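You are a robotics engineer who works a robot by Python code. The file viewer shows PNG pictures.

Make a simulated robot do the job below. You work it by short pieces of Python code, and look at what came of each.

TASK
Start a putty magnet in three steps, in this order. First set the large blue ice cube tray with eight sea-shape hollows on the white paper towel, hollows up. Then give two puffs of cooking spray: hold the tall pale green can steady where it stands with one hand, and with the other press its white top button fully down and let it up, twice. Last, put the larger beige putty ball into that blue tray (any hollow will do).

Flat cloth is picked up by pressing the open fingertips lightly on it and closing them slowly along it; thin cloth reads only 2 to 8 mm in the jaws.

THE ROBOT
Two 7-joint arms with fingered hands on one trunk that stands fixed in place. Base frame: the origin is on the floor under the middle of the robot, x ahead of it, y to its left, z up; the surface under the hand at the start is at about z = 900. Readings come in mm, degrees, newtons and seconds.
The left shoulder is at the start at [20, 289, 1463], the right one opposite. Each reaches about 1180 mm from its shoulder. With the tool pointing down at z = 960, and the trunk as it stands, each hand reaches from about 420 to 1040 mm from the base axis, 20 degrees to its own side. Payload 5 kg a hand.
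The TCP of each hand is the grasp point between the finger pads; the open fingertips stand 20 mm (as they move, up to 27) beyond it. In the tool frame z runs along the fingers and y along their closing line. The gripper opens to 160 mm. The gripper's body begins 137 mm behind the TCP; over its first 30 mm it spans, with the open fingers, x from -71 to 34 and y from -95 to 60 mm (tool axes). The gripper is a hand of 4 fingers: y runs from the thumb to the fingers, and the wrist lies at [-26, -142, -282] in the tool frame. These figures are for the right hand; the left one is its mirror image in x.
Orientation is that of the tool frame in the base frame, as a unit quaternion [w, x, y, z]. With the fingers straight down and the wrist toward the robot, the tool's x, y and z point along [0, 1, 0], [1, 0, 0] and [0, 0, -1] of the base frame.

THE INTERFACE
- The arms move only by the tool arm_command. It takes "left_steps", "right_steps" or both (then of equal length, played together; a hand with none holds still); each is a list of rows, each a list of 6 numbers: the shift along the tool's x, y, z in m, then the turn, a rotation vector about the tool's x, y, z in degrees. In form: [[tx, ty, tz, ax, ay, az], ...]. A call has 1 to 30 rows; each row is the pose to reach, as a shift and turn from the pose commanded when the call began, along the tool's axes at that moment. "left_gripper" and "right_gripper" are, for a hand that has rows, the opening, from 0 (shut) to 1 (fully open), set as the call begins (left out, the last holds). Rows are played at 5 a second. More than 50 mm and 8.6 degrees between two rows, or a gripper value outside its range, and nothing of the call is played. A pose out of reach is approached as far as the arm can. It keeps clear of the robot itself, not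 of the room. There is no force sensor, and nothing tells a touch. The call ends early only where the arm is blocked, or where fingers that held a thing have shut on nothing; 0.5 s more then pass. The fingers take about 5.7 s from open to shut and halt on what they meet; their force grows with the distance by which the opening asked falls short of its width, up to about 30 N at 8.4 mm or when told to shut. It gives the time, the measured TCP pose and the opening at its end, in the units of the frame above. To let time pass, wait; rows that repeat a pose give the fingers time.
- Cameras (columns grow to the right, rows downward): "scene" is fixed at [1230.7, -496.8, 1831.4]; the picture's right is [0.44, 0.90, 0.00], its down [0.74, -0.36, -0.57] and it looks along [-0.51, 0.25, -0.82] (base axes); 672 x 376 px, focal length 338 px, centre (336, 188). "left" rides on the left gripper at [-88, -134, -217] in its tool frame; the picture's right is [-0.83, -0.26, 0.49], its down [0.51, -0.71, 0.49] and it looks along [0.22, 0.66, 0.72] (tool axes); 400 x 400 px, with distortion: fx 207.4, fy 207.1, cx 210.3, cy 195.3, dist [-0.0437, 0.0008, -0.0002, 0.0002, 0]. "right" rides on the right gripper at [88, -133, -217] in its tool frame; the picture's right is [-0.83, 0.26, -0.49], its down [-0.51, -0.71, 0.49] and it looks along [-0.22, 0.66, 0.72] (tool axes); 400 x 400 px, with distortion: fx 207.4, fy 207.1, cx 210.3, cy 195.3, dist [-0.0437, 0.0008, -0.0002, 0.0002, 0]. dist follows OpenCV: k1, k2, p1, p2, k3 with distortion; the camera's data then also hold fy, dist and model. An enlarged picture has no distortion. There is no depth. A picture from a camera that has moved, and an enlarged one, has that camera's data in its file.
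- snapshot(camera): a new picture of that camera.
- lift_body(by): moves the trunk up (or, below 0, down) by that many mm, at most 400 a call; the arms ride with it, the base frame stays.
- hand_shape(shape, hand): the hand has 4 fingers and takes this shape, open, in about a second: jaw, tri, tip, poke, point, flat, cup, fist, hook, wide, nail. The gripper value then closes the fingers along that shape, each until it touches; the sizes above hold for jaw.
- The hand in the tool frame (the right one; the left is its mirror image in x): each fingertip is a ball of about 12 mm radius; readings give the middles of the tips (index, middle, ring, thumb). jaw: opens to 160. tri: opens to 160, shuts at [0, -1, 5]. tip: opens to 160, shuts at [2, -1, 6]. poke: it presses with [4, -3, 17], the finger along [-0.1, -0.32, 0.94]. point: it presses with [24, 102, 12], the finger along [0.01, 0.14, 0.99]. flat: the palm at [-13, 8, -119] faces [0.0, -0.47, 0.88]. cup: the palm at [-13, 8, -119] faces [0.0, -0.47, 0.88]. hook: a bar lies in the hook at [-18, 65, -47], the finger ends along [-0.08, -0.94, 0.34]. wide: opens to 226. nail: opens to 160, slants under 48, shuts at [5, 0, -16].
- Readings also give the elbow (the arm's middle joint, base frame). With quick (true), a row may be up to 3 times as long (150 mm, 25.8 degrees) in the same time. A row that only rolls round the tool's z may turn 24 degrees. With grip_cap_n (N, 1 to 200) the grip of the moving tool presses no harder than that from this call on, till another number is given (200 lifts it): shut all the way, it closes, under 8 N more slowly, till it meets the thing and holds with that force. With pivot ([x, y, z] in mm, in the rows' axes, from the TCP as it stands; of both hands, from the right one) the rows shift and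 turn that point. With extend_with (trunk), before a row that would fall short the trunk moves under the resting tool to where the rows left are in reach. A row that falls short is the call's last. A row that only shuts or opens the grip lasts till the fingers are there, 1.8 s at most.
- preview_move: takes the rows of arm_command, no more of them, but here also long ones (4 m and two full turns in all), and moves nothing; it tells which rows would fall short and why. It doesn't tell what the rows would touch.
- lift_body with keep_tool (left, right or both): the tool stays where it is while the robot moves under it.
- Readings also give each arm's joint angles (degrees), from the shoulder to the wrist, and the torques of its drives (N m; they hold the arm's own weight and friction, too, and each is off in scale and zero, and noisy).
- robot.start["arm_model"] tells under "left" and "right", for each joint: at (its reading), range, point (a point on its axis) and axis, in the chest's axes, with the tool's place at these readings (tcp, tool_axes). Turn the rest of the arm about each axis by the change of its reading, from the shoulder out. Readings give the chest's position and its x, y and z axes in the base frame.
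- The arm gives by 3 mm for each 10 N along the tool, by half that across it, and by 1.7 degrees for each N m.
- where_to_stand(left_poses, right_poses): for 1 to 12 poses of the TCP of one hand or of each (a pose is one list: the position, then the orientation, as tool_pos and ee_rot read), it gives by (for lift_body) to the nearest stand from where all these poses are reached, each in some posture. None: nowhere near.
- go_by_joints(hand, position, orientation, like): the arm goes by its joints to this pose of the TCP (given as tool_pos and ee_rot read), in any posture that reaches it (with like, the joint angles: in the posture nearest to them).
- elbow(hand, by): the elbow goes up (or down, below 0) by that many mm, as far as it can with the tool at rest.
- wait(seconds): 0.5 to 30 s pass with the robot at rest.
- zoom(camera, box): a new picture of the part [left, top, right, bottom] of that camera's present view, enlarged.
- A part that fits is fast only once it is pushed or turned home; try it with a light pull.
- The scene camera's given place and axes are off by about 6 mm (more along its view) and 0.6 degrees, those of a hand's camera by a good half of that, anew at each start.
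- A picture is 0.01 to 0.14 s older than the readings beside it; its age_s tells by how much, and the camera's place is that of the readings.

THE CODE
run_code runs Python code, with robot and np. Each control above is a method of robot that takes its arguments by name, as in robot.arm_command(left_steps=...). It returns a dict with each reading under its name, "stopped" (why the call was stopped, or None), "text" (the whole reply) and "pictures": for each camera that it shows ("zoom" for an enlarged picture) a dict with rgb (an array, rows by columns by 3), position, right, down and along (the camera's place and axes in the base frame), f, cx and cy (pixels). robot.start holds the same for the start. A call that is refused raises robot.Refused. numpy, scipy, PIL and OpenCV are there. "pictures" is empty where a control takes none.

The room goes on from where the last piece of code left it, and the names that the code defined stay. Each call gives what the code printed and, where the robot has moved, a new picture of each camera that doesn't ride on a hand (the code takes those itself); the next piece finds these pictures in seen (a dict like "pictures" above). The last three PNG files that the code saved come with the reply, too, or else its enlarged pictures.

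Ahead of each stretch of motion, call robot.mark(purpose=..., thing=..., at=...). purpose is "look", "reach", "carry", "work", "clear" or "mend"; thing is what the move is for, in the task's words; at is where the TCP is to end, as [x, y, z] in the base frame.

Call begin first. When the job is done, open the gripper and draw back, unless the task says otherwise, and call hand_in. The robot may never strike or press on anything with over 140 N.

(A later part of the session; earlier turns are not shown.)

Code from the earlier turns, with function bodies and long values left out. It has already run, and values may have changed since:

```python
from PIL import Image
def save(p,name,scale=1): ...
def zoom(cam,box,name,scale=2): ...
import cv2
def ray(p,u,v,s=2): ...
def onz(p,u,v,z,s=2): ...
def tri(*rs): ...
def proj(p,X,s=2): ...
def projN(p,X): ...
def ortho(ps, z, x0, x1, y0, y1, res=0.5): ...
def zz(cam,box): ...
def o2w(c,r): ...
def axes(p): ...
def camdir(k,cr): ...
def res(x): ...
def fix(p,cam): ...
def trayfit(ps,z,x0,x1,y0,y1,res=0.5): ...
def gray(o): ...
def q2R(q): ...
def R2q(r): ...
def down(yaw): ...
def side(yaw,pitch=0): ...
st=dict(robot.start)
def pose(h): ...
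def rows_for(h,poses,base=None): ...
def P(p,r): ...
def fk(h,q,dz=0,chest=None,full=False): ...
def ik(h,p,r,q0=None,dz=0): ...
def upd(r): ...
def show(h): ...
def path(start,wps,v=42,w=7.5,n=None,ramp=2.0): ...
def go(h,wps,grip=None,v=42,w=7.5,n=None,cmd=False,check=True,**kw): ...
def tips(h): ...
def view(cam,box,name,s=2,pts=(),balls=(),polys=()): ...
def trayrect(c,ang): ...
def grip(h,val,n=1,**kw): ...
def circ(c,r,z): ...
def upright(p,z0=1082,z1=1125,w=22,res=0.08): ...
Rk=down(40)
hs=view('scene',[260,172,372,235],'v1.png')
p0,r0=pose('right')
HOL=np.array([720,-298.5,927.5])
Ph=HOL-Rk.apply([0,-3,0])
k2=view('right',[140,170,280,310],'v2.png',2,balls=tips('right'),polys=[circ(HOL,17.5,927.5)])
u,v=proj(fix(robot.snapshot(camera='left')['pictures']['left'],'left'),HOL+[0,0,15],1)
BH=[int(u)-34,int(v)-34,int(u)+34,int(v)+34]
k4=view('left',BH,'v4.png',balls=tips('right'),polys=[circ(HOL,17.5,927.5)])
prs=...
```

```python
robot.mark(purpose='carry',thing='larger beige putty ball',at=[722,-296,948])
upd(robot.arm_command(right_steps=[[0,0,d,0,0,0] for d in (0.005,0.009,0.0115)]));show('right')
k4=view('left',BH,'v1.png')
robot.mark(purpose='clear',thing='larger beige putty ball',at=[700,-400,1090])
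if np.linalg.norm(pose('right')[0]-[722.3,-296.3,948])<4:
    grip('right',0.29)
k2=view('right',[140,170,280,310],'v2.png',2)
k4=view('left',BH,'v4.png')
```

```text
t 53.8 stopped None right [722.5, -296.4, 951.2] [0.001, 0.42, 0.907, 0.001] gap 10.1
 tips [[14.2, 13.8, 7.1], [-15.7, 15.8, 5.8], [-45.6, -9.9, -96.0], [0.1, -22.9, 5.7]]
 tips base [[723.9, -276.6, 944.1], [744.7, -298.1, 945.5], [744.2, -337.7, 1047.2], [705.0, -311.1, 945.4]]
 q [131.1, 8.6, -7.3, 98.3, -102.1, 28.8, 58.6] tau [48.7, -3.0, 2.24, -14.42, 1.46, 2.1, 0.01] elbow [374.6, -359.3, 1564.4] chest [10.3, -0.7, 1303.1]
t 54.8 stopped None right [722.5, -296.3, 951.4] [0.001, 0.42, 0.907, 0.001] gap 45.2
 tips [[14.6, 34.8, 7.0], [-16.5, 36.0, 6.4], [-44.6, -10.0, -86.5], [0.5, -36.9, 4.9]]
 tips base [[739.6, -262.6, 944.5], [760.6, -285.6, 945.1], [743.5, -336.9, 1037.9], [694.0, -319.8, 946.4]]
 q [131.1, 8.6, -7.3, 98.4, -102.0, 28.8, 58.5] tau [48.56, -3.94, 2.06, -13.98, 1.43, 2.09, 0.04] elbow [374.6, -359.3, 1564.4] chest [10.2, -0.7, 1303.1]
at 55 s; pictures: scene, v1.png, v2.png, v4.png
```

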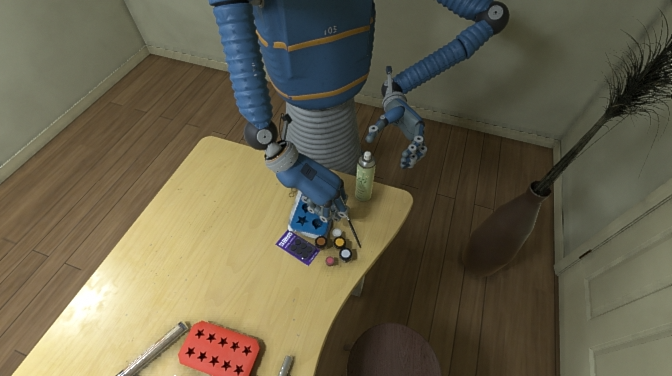

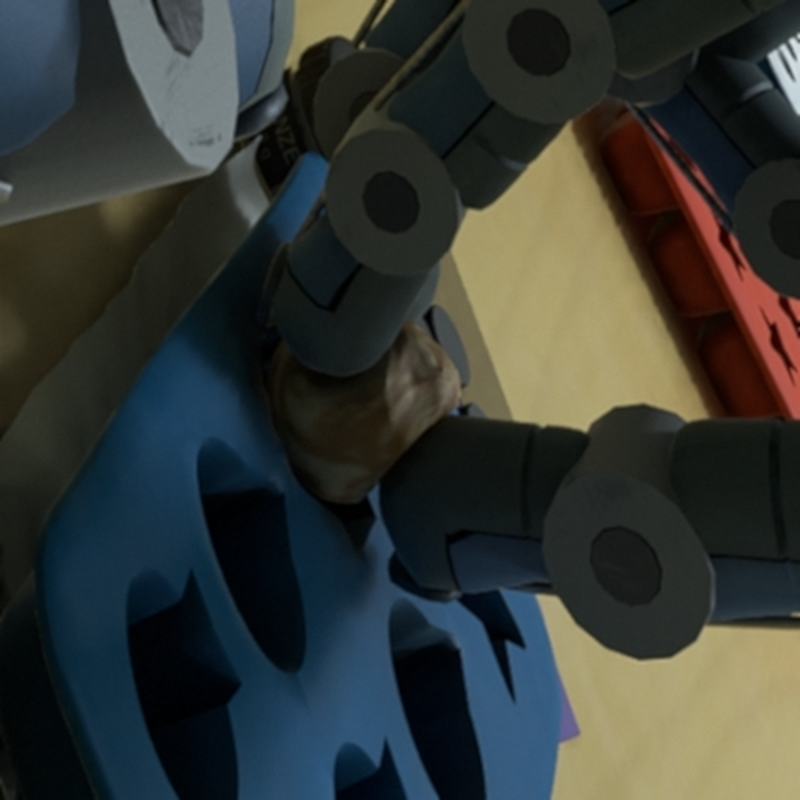

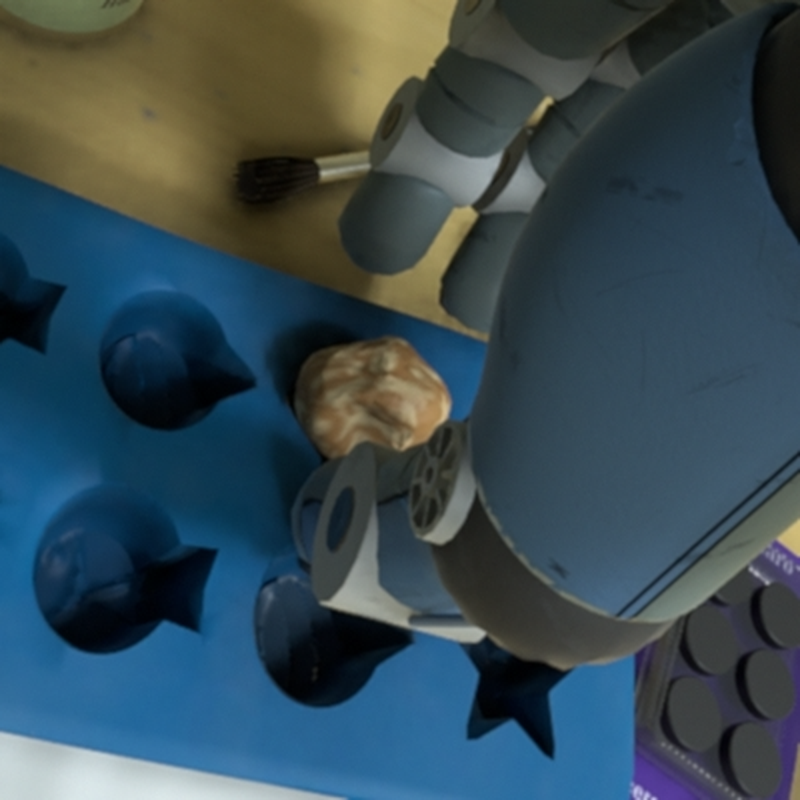

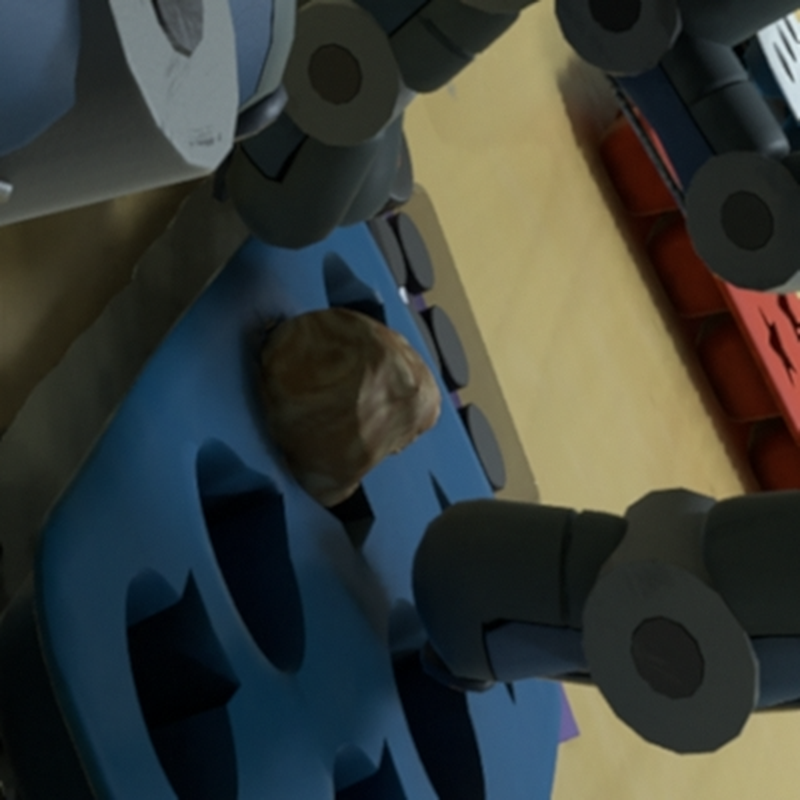

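```python
def sideview(p,c,z0=895,z1=975,w=50,res=0.1):
    c=np.array([c[0],c[1],0]);d=c-p['position'];d[2]=0;d/=np.linalg.norm(d);s=np.array([d[1],-d[0],0])
    zs=np.arange(z1,z0,-res);ws=np.arange(-w,w,res)
    X=c+ws[None,:,None]*s+zs[:,None,None]*np.array([0,0,1.])
    u,v,_=projN(p,X);im=cv2.remap(np.asarray(p['rgb']).astype(np.uint8),u.astype(np.float32),v.astype(np.float32),cv2.INTER_CUBIC)
    im=(255*(im/255.)**0.65).astype(np.uint8)
    for z in range(900,int(z1),5):
        r=int((z1-z)/res);cv2.line(im,(0,r),(40,r),(255,255,0),1);cv2.putText(im,str(z),(44,r+4),0,0.45,(255,255,0));cv2.line(im,(int(w/res)-3,r),(int(w/res)+3,r),(255,255,0),1)
    return im
HOL=np.array([719.8,-298.2,925.])
k4=view('left',BH,'v4.png');Image.fromarray(sideview(k4,HOL)).save('v1.png')
k2=view('right',[170,205,240,275],'v2.png',2,polys=[circ(HOL,17.5,925)],pts=[HOL+[0,0,z] for z in (0,10,20,30)])
```

```text
at 55 s; pictures: v4.png, v1.png, v2.png
```

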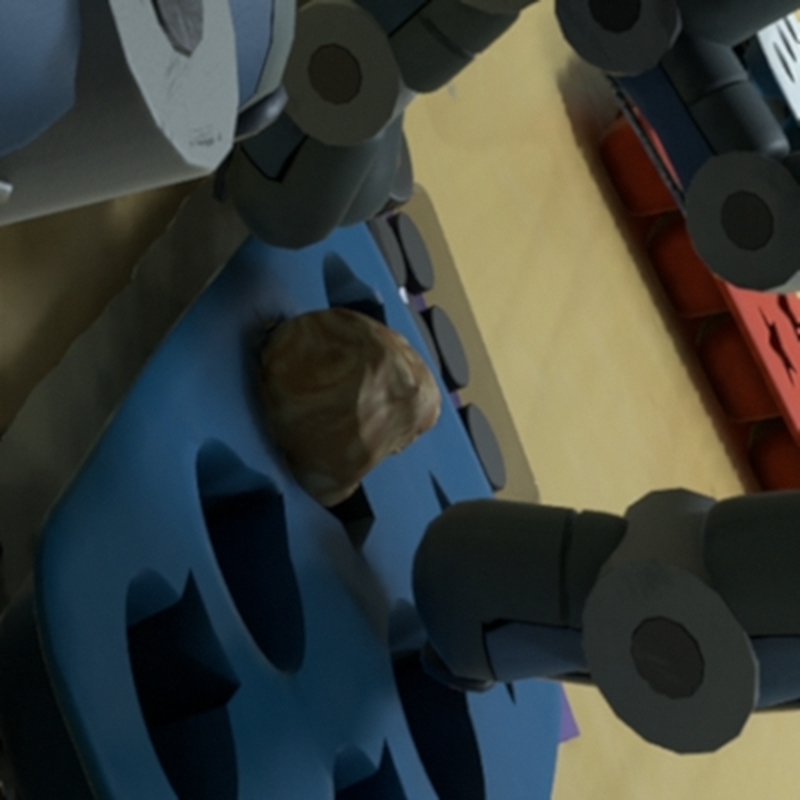

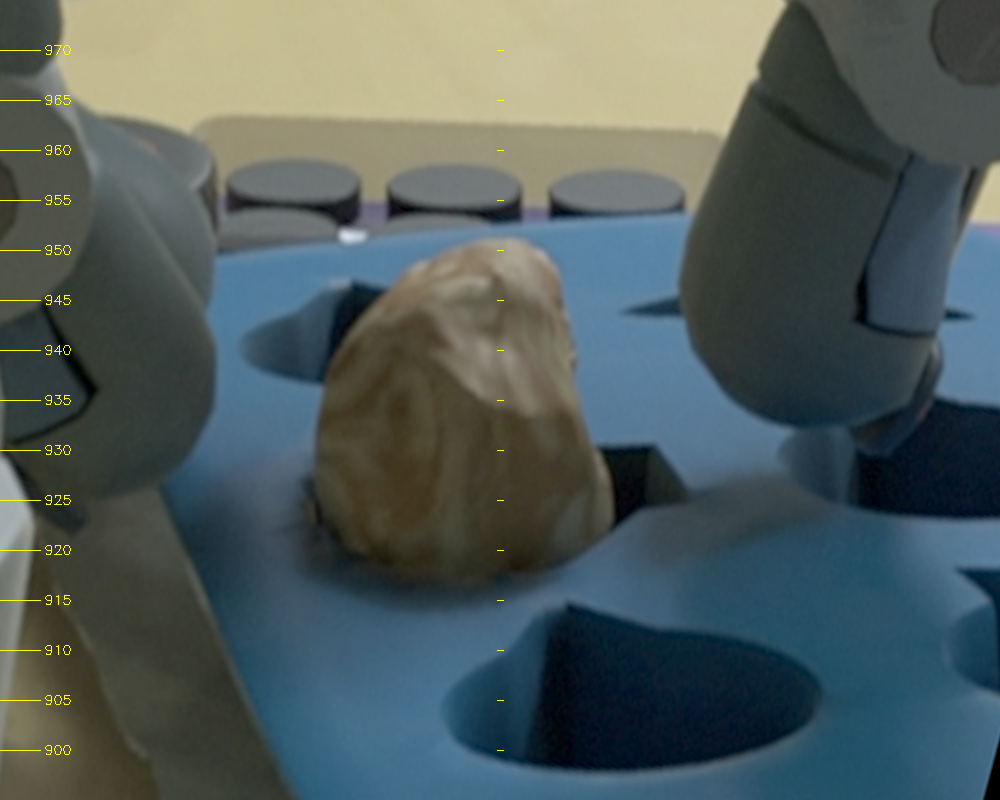

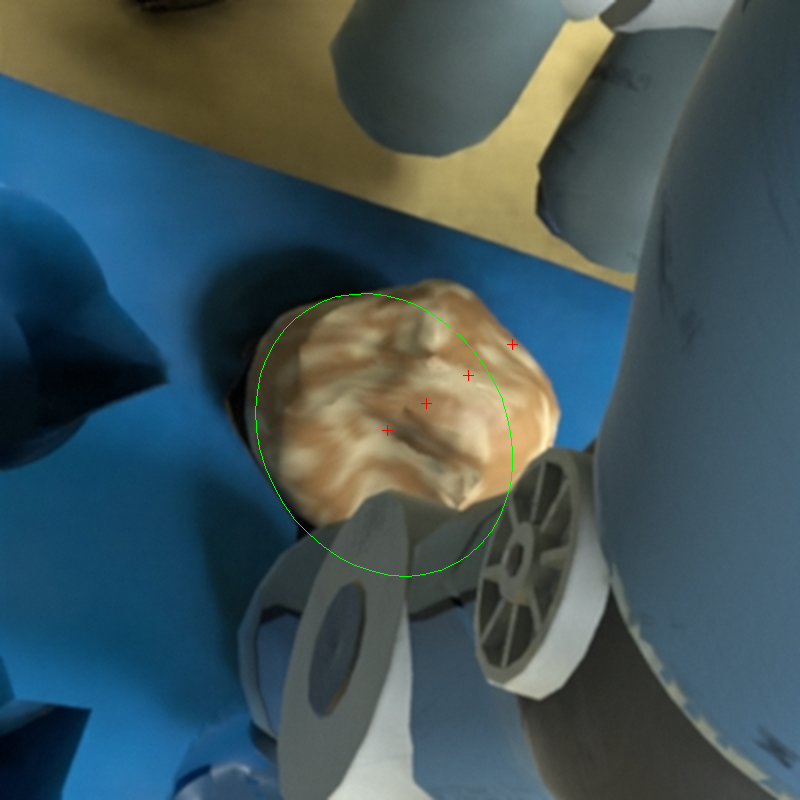

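```python
Pq=np.array([720.6,-297.4,0])-Rk.apply([5,3,0]);Pq[2]=952
robot.mark(purpose='work',thing='larger beige putty ball',at=Pq.round().tolist())
go('right',[([Pq[0],-298,972],Rk),([Pq[0],Pq[1],987],Rk)],v=20)
upd(robot.hand_shape(shape='poke',hand='right'));show('right');tau0=np.array(st['right_joint torques'])
go('right',[([Pq[0],Pq[1],972],Rk),(Pq,Rk)],v=7)
print(np.array(st['right_joint torques'])-tau0)
k4=view('left',BH,'v4.png');Image.fromarray(sideview(k4,HOL)).save('v1.png')
k2=view('right',[170,205,240,275],'v2.png',2)
```

```text
4 rows
t 55.9 stopped None right [721.3, -303.6, 983.7] [0.0, 0.424, 0.905, 0.0] gap 45.3
 tips [[14.6, 34.8, 7.0], [-16.5, 36.0, 6.4], [-44.6, -10.0, -86.5], [0.5, -36.9, 4.9]]
 tips base [[738.7, -270.1, 976.7], [759.5, -293.2, 977.3], [742.2, -344.3, 1070.2], [692.6, -326.8, 978.8]]
 q [134.4, 6.6, -10.1, 98.9, -104.6, 31.8, 63.3] tau [46.63, -3.5, 0.92, -14.85, 1.68, 1.87, -0.01] elbow [361.3, -345.7, 1586.9] chest [10.0, -0.7, 1303.1]
t 57.5 stopped None right [720.7, -302.9, 984.8] [0.001, 0.423, 0.906, -0.002] gap 0.2
 tips [[5.1, 7.4, 7.1], [-16.2, -5.8, -67.7], [-44.9, -12.3, -78.8], [16.8, -1.5, -60.2]]
 tips base [[723.1, -294.3, 977.7], [726.6, -318.7, 1052.6], [740.1, -344.9, 1063.8], [708.8, -290.7, 1044.9]]
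 q [134.6, 6.3, -10.2, 99.1, -104.7, 31.7, 63.3] tau [46.81, -3.49, 0.93, -15.24, 1.71, 2.0, 0.04] elbow [359.7, -342.6, 1590.2] chest [9.9, -0.7, 1303.1]
7 rows
t 59.5 stopped None right [722.9, -303.5, 956.2] [0.001, 0.425, 0.905, 0.002] gap 0.2
 tips [[6.2, 0.0, 5.6], [-15.8, -6.2, -73.7], [-44.8, -10.5, -86.9], [10.1, -5.3, -64.2]]
 tips base [[719.0, -298.7, 950.6], [728.0, -319.8, 1029.9], [743.1, -344.9, 1043.1], [712.1, -299.3, 1020.4]]
 q [131.5, 8.4, -8.3, 98.1, -102.6, 29.7, 59.6] tau [43.65, -3.36, 1.69, -12.23, 1.18, 1.62, -0.14] elbow [374.9, -361.3, 1573.2] chest [9.6, -0.9, 1303.1]
[-3.16  0.13  0.76  3.01 -0.53 -0.38 -0.18]
at 59 s; pictures: scene, v4.png, v1.png, v2.png
```

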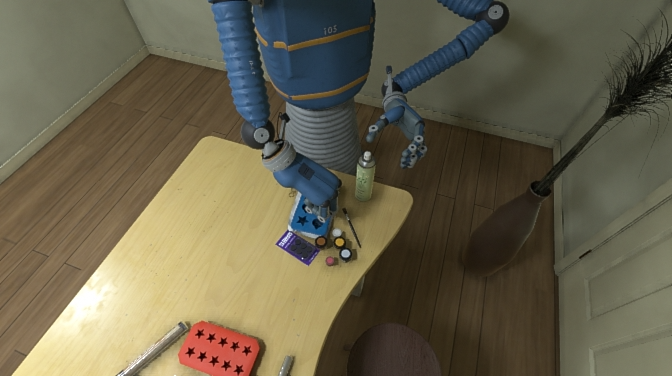

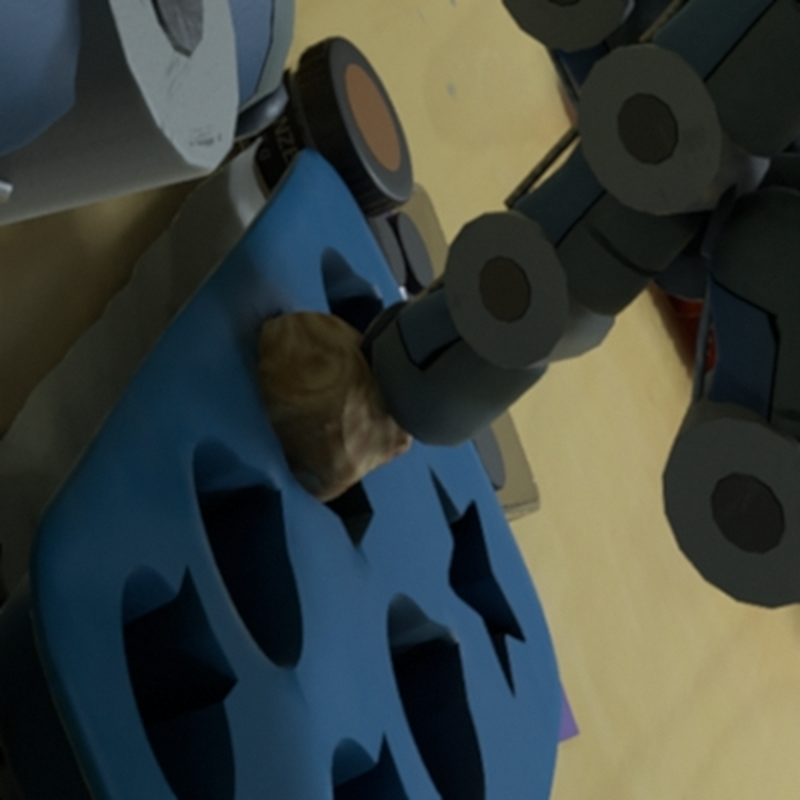

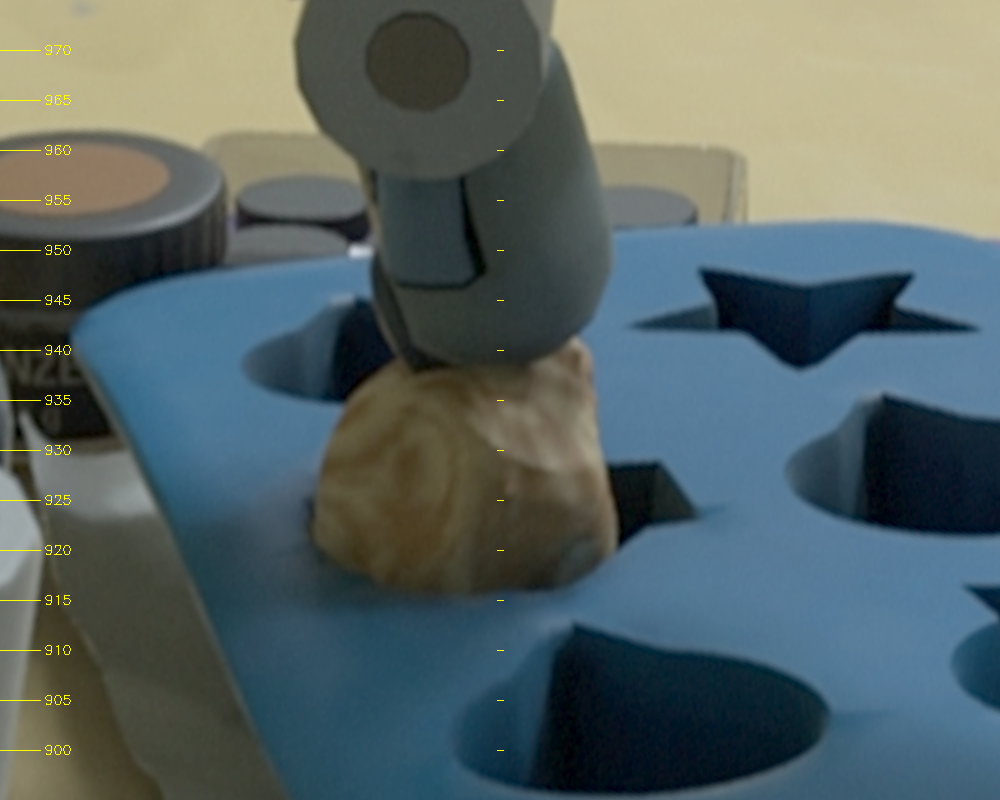

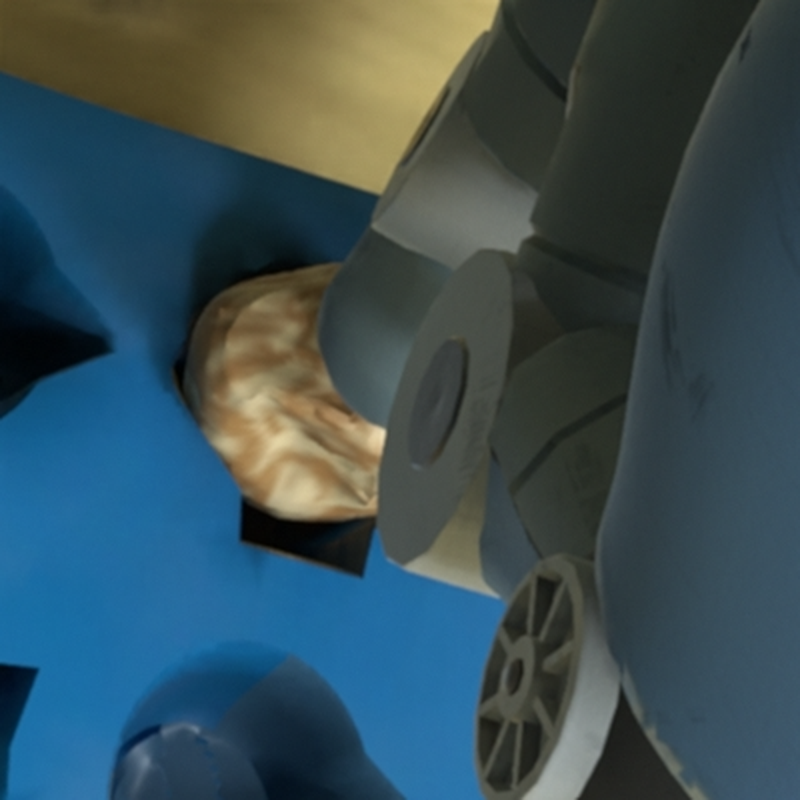

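```python
robot.mark(purpose='work',thing='larger beige putty ball',at=[723,-303,948])
upd(robot.arm_command(right_steps=[[-0.0005,0,0.003,0,0,0],[-0.001,0,0.006,0,0,0],[-0.001,0,0.009,0,0,0]]));show('right')
print(np.array(st['right_joint torques'])-tau0)
k4=view('left',BH,'v4.png');Image.fromarray(sideview(k4,HOL)).save('v1.png')
k2=view('right',[170,205,240,275],'v2.png',2)
```

```text
t 60.7 stopped None right [724.2, -303.4, 947.0] [0.001, 0.424, 0.906, 0.003] gap 0.2
 tips [[5.5, -1.0, 4.8], [-15.8, -6.2, -73.7], [-44.8, -10.5, -86.9], [10.1, -5.3, -64.2]]
 tips base [[719.9, -299.8, 942.2], [729.2, -319.8, 1020.6], [744.5, -344.9, 1033.8], [713.4, -299.3, 1011.2]]
 q [130.5, 8.8, -8.0, 97.5, -102.0, 29.6, 58.8] tau [40.62, -3.58, 1.81, -11.46, 1.02, 1.13, -0.18] elbow [379.5, -361.7, 1561.0] chest [8.6, -1.7, 1301.4]
[-6.19 -0.09  0.88  3.78 -0.69 -0.87 -0.22]
at 61 s; pictures: scene, v4.png, v1.png, v2.png
```

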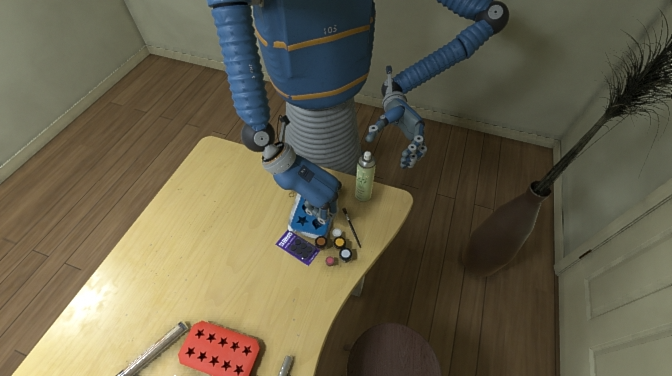

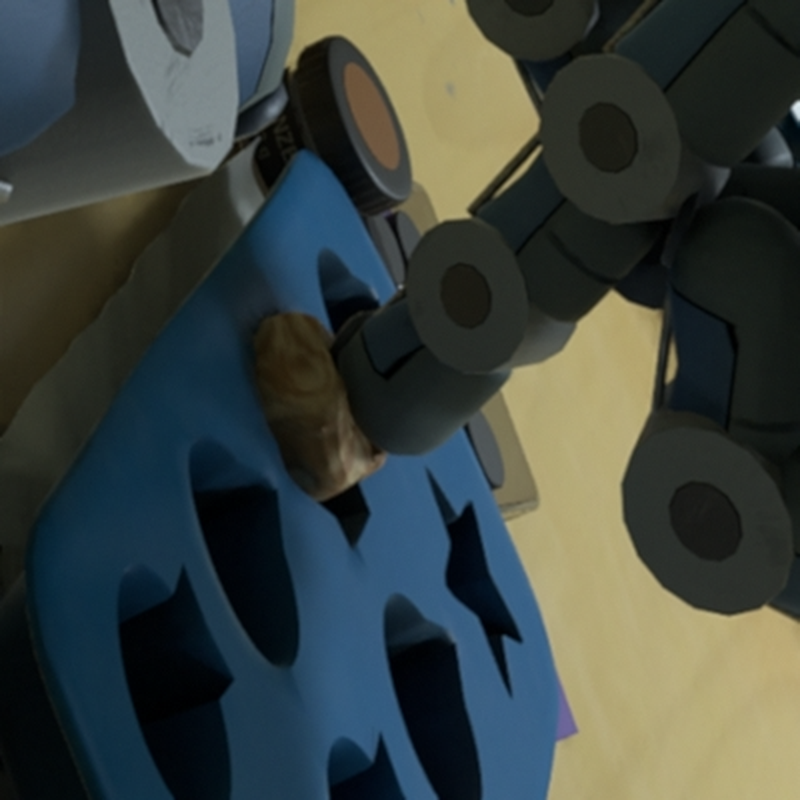

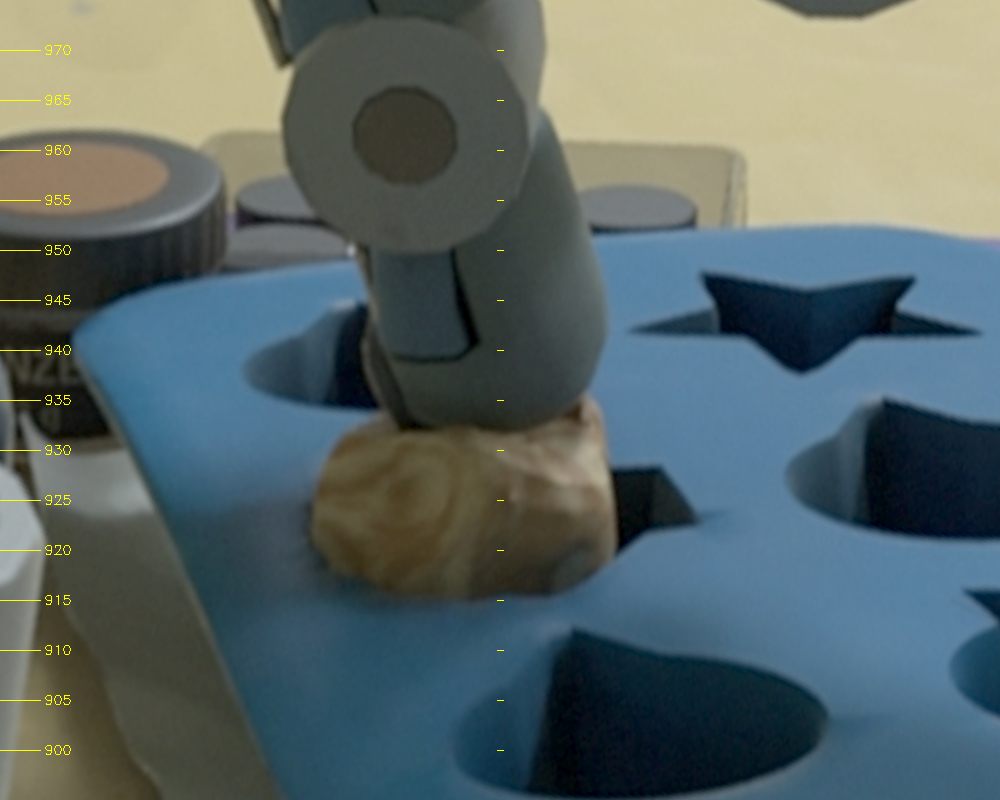

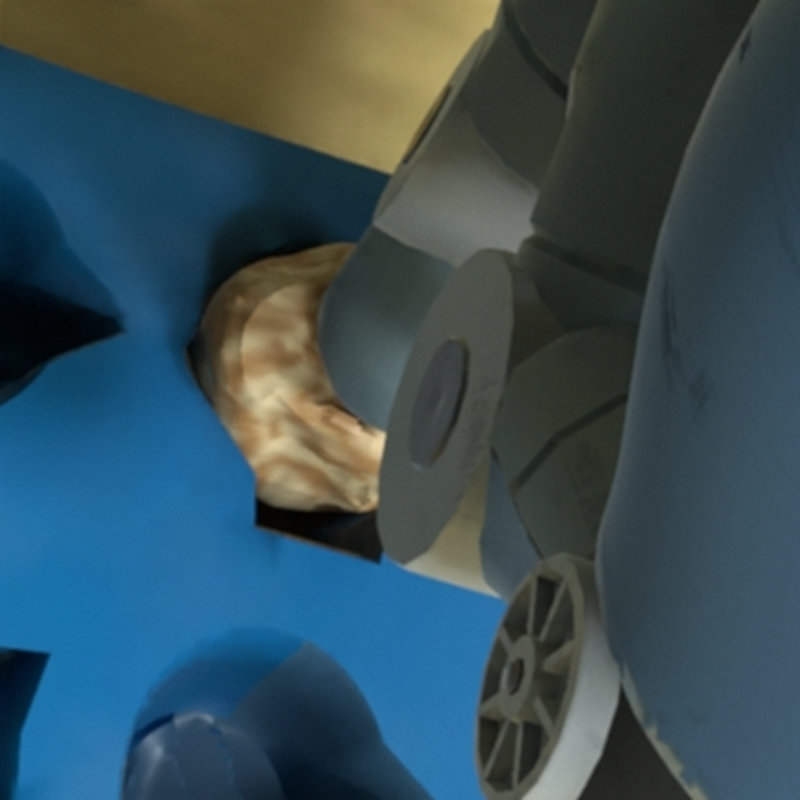

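```python
robot.mark(purpose='clear',thing='larger beige putty ball',at=[660,-470,1090])
p0,_=pose('right')
go('right',[(p0+[0,0,35],Rk),([705,-345,1045],Rk),([660,-470,1090],Rk)],v=34)
upd(robot.hand_shape(shape='jaw',hand='right'))
k4=view('left',BH,'v4.png');Image.fromarray(sideview(k4,HOL)).save('v1.png')
f1=view('scene',[250,148,420,268],'v2.png')
f2=view('right',[40,110,220,290],'v3.png',3)
```

```text
10 rows
t 63.3 stopped None right [660.8, -472.3, 1085.7] [-0.002, 0.42, 0.908, 0.0] gap 0.2
 tips [[5.0, 1.7, 5.2], [-15.8, -6.2, -73.7], [-44.8, -10.5, -86.9], [10.1, -5.3, -64.2]]
 tips base [[658.8, -467.4, 1080.5], [666.6, -488.5, 1159.4], [682.1, -513.4, 1172.5], [650.5, -468.1, 1149.9]]
 q [144.8, 13.2, -26.8, 97.7, -120.6, 47.8, 68.3] tau [41.3, -13.1, -0.82, -16.03, 2.28, 1.49, 0.11] elbow [294.1, -406.8, 1639.4] chest [10.1, -1.6, 1301.9]
at 66 s; pictures: scene, v1.png, v2.png, v3.png
```

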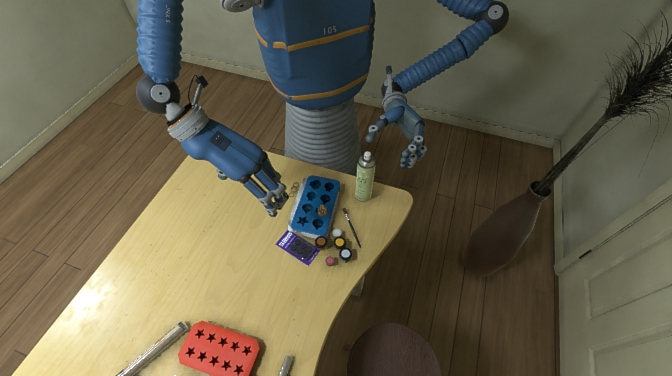

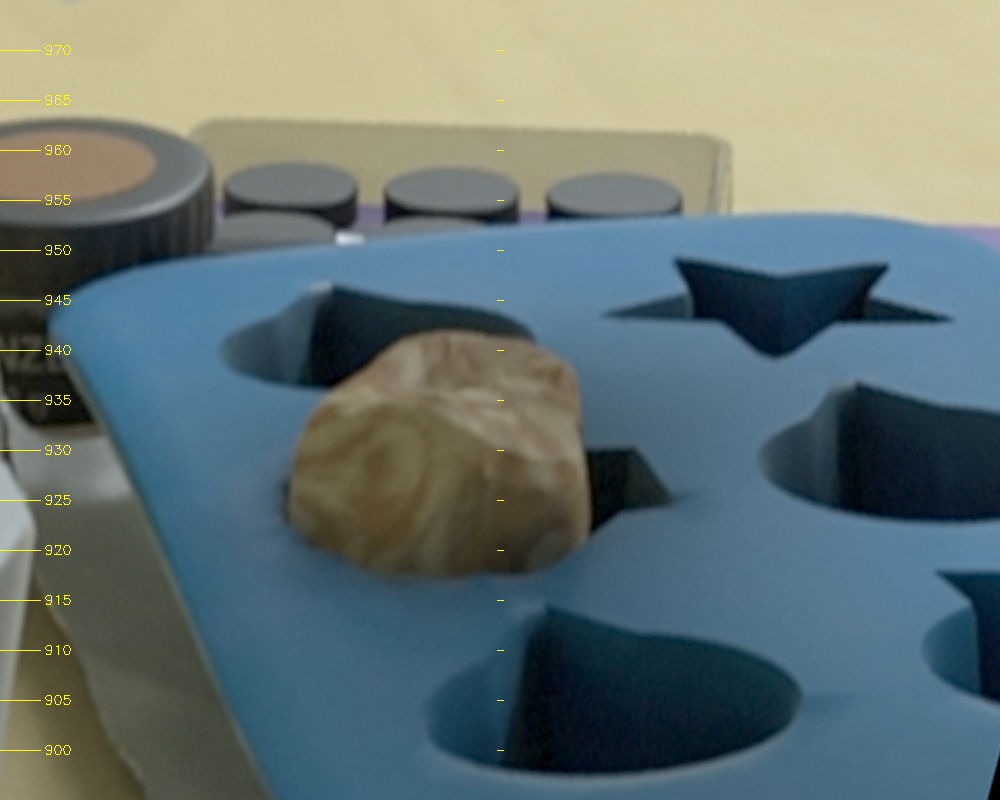

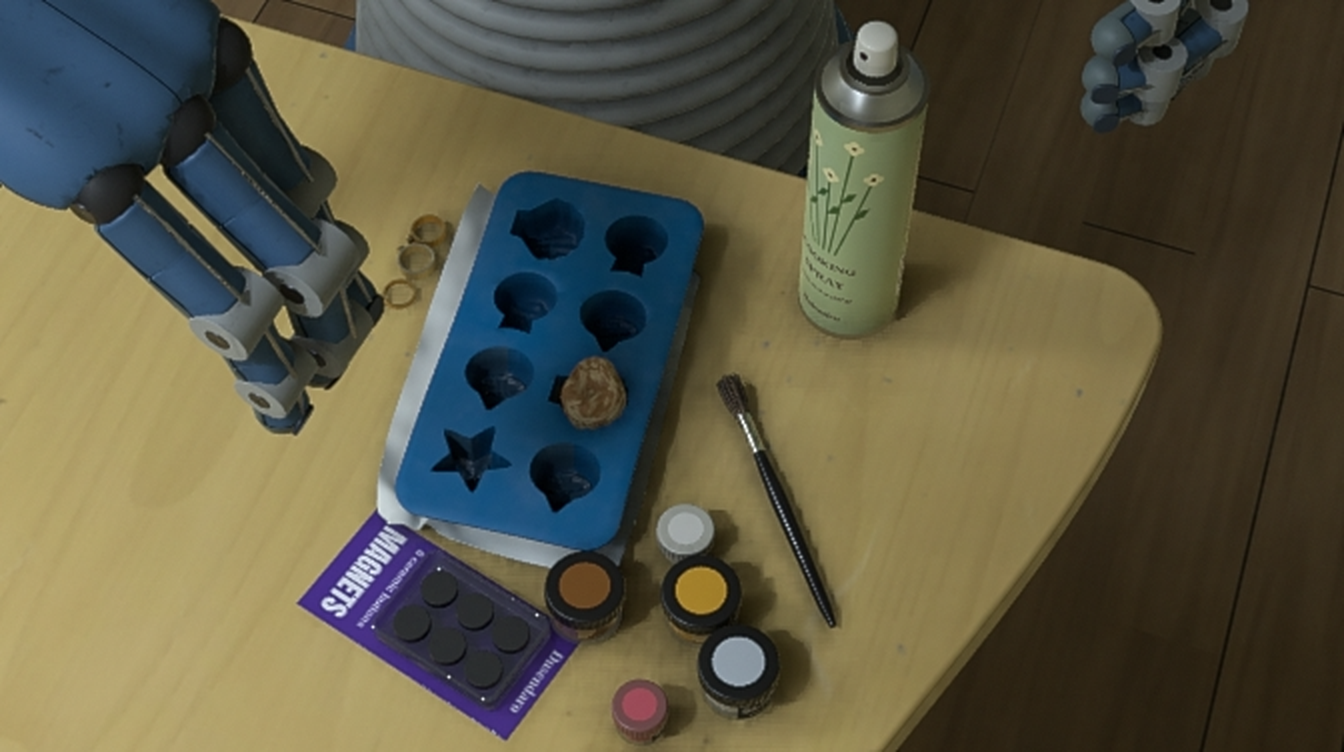

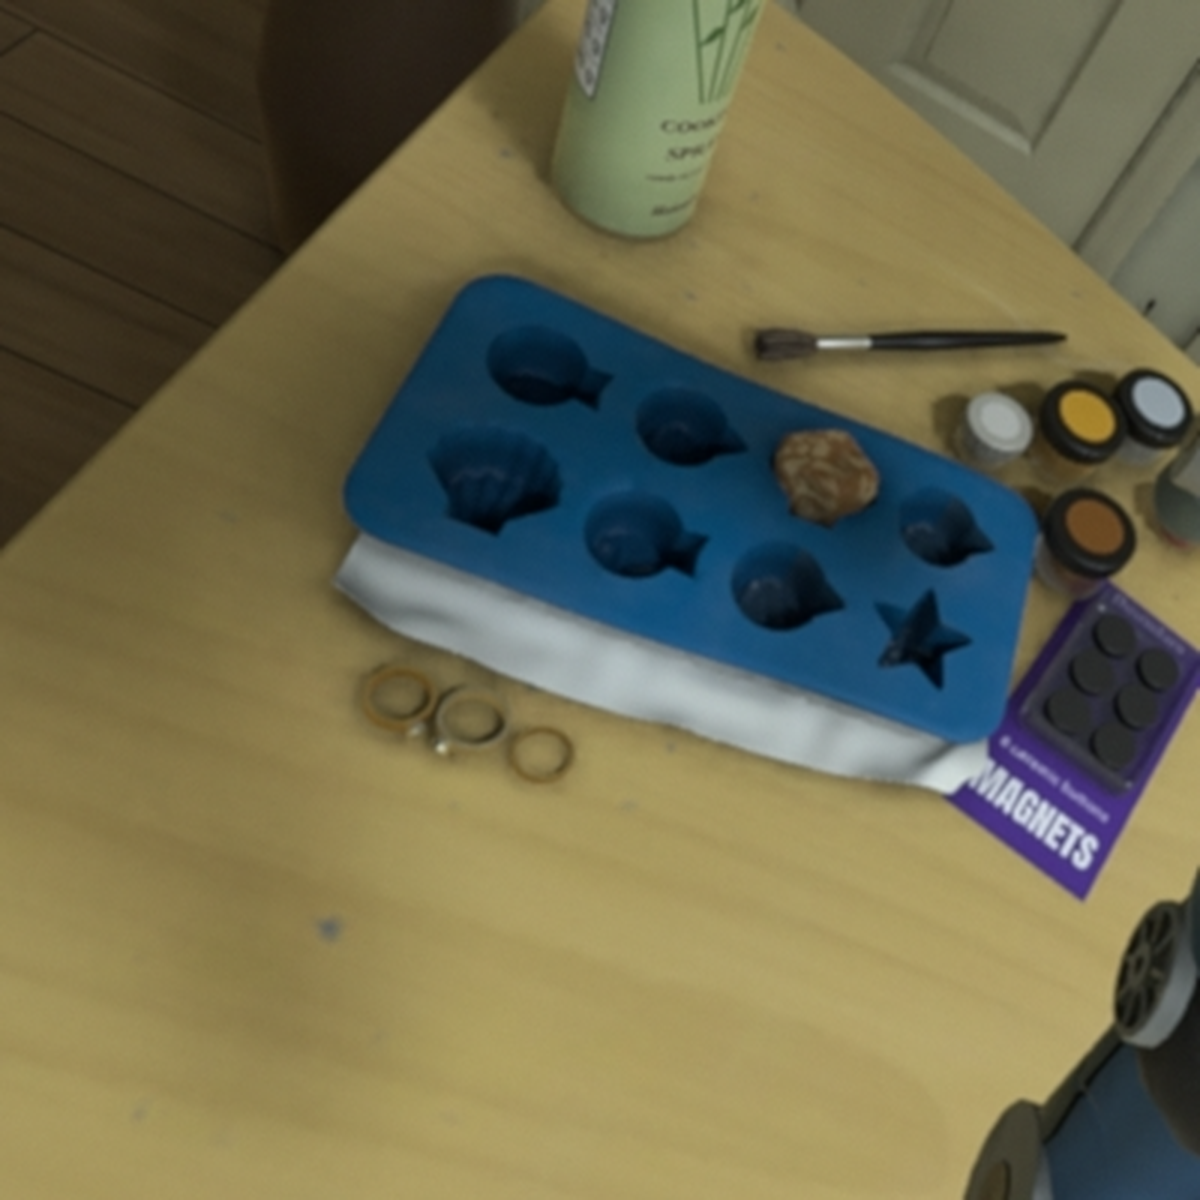

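Request:
hand_in()

```text
Handed in.
```

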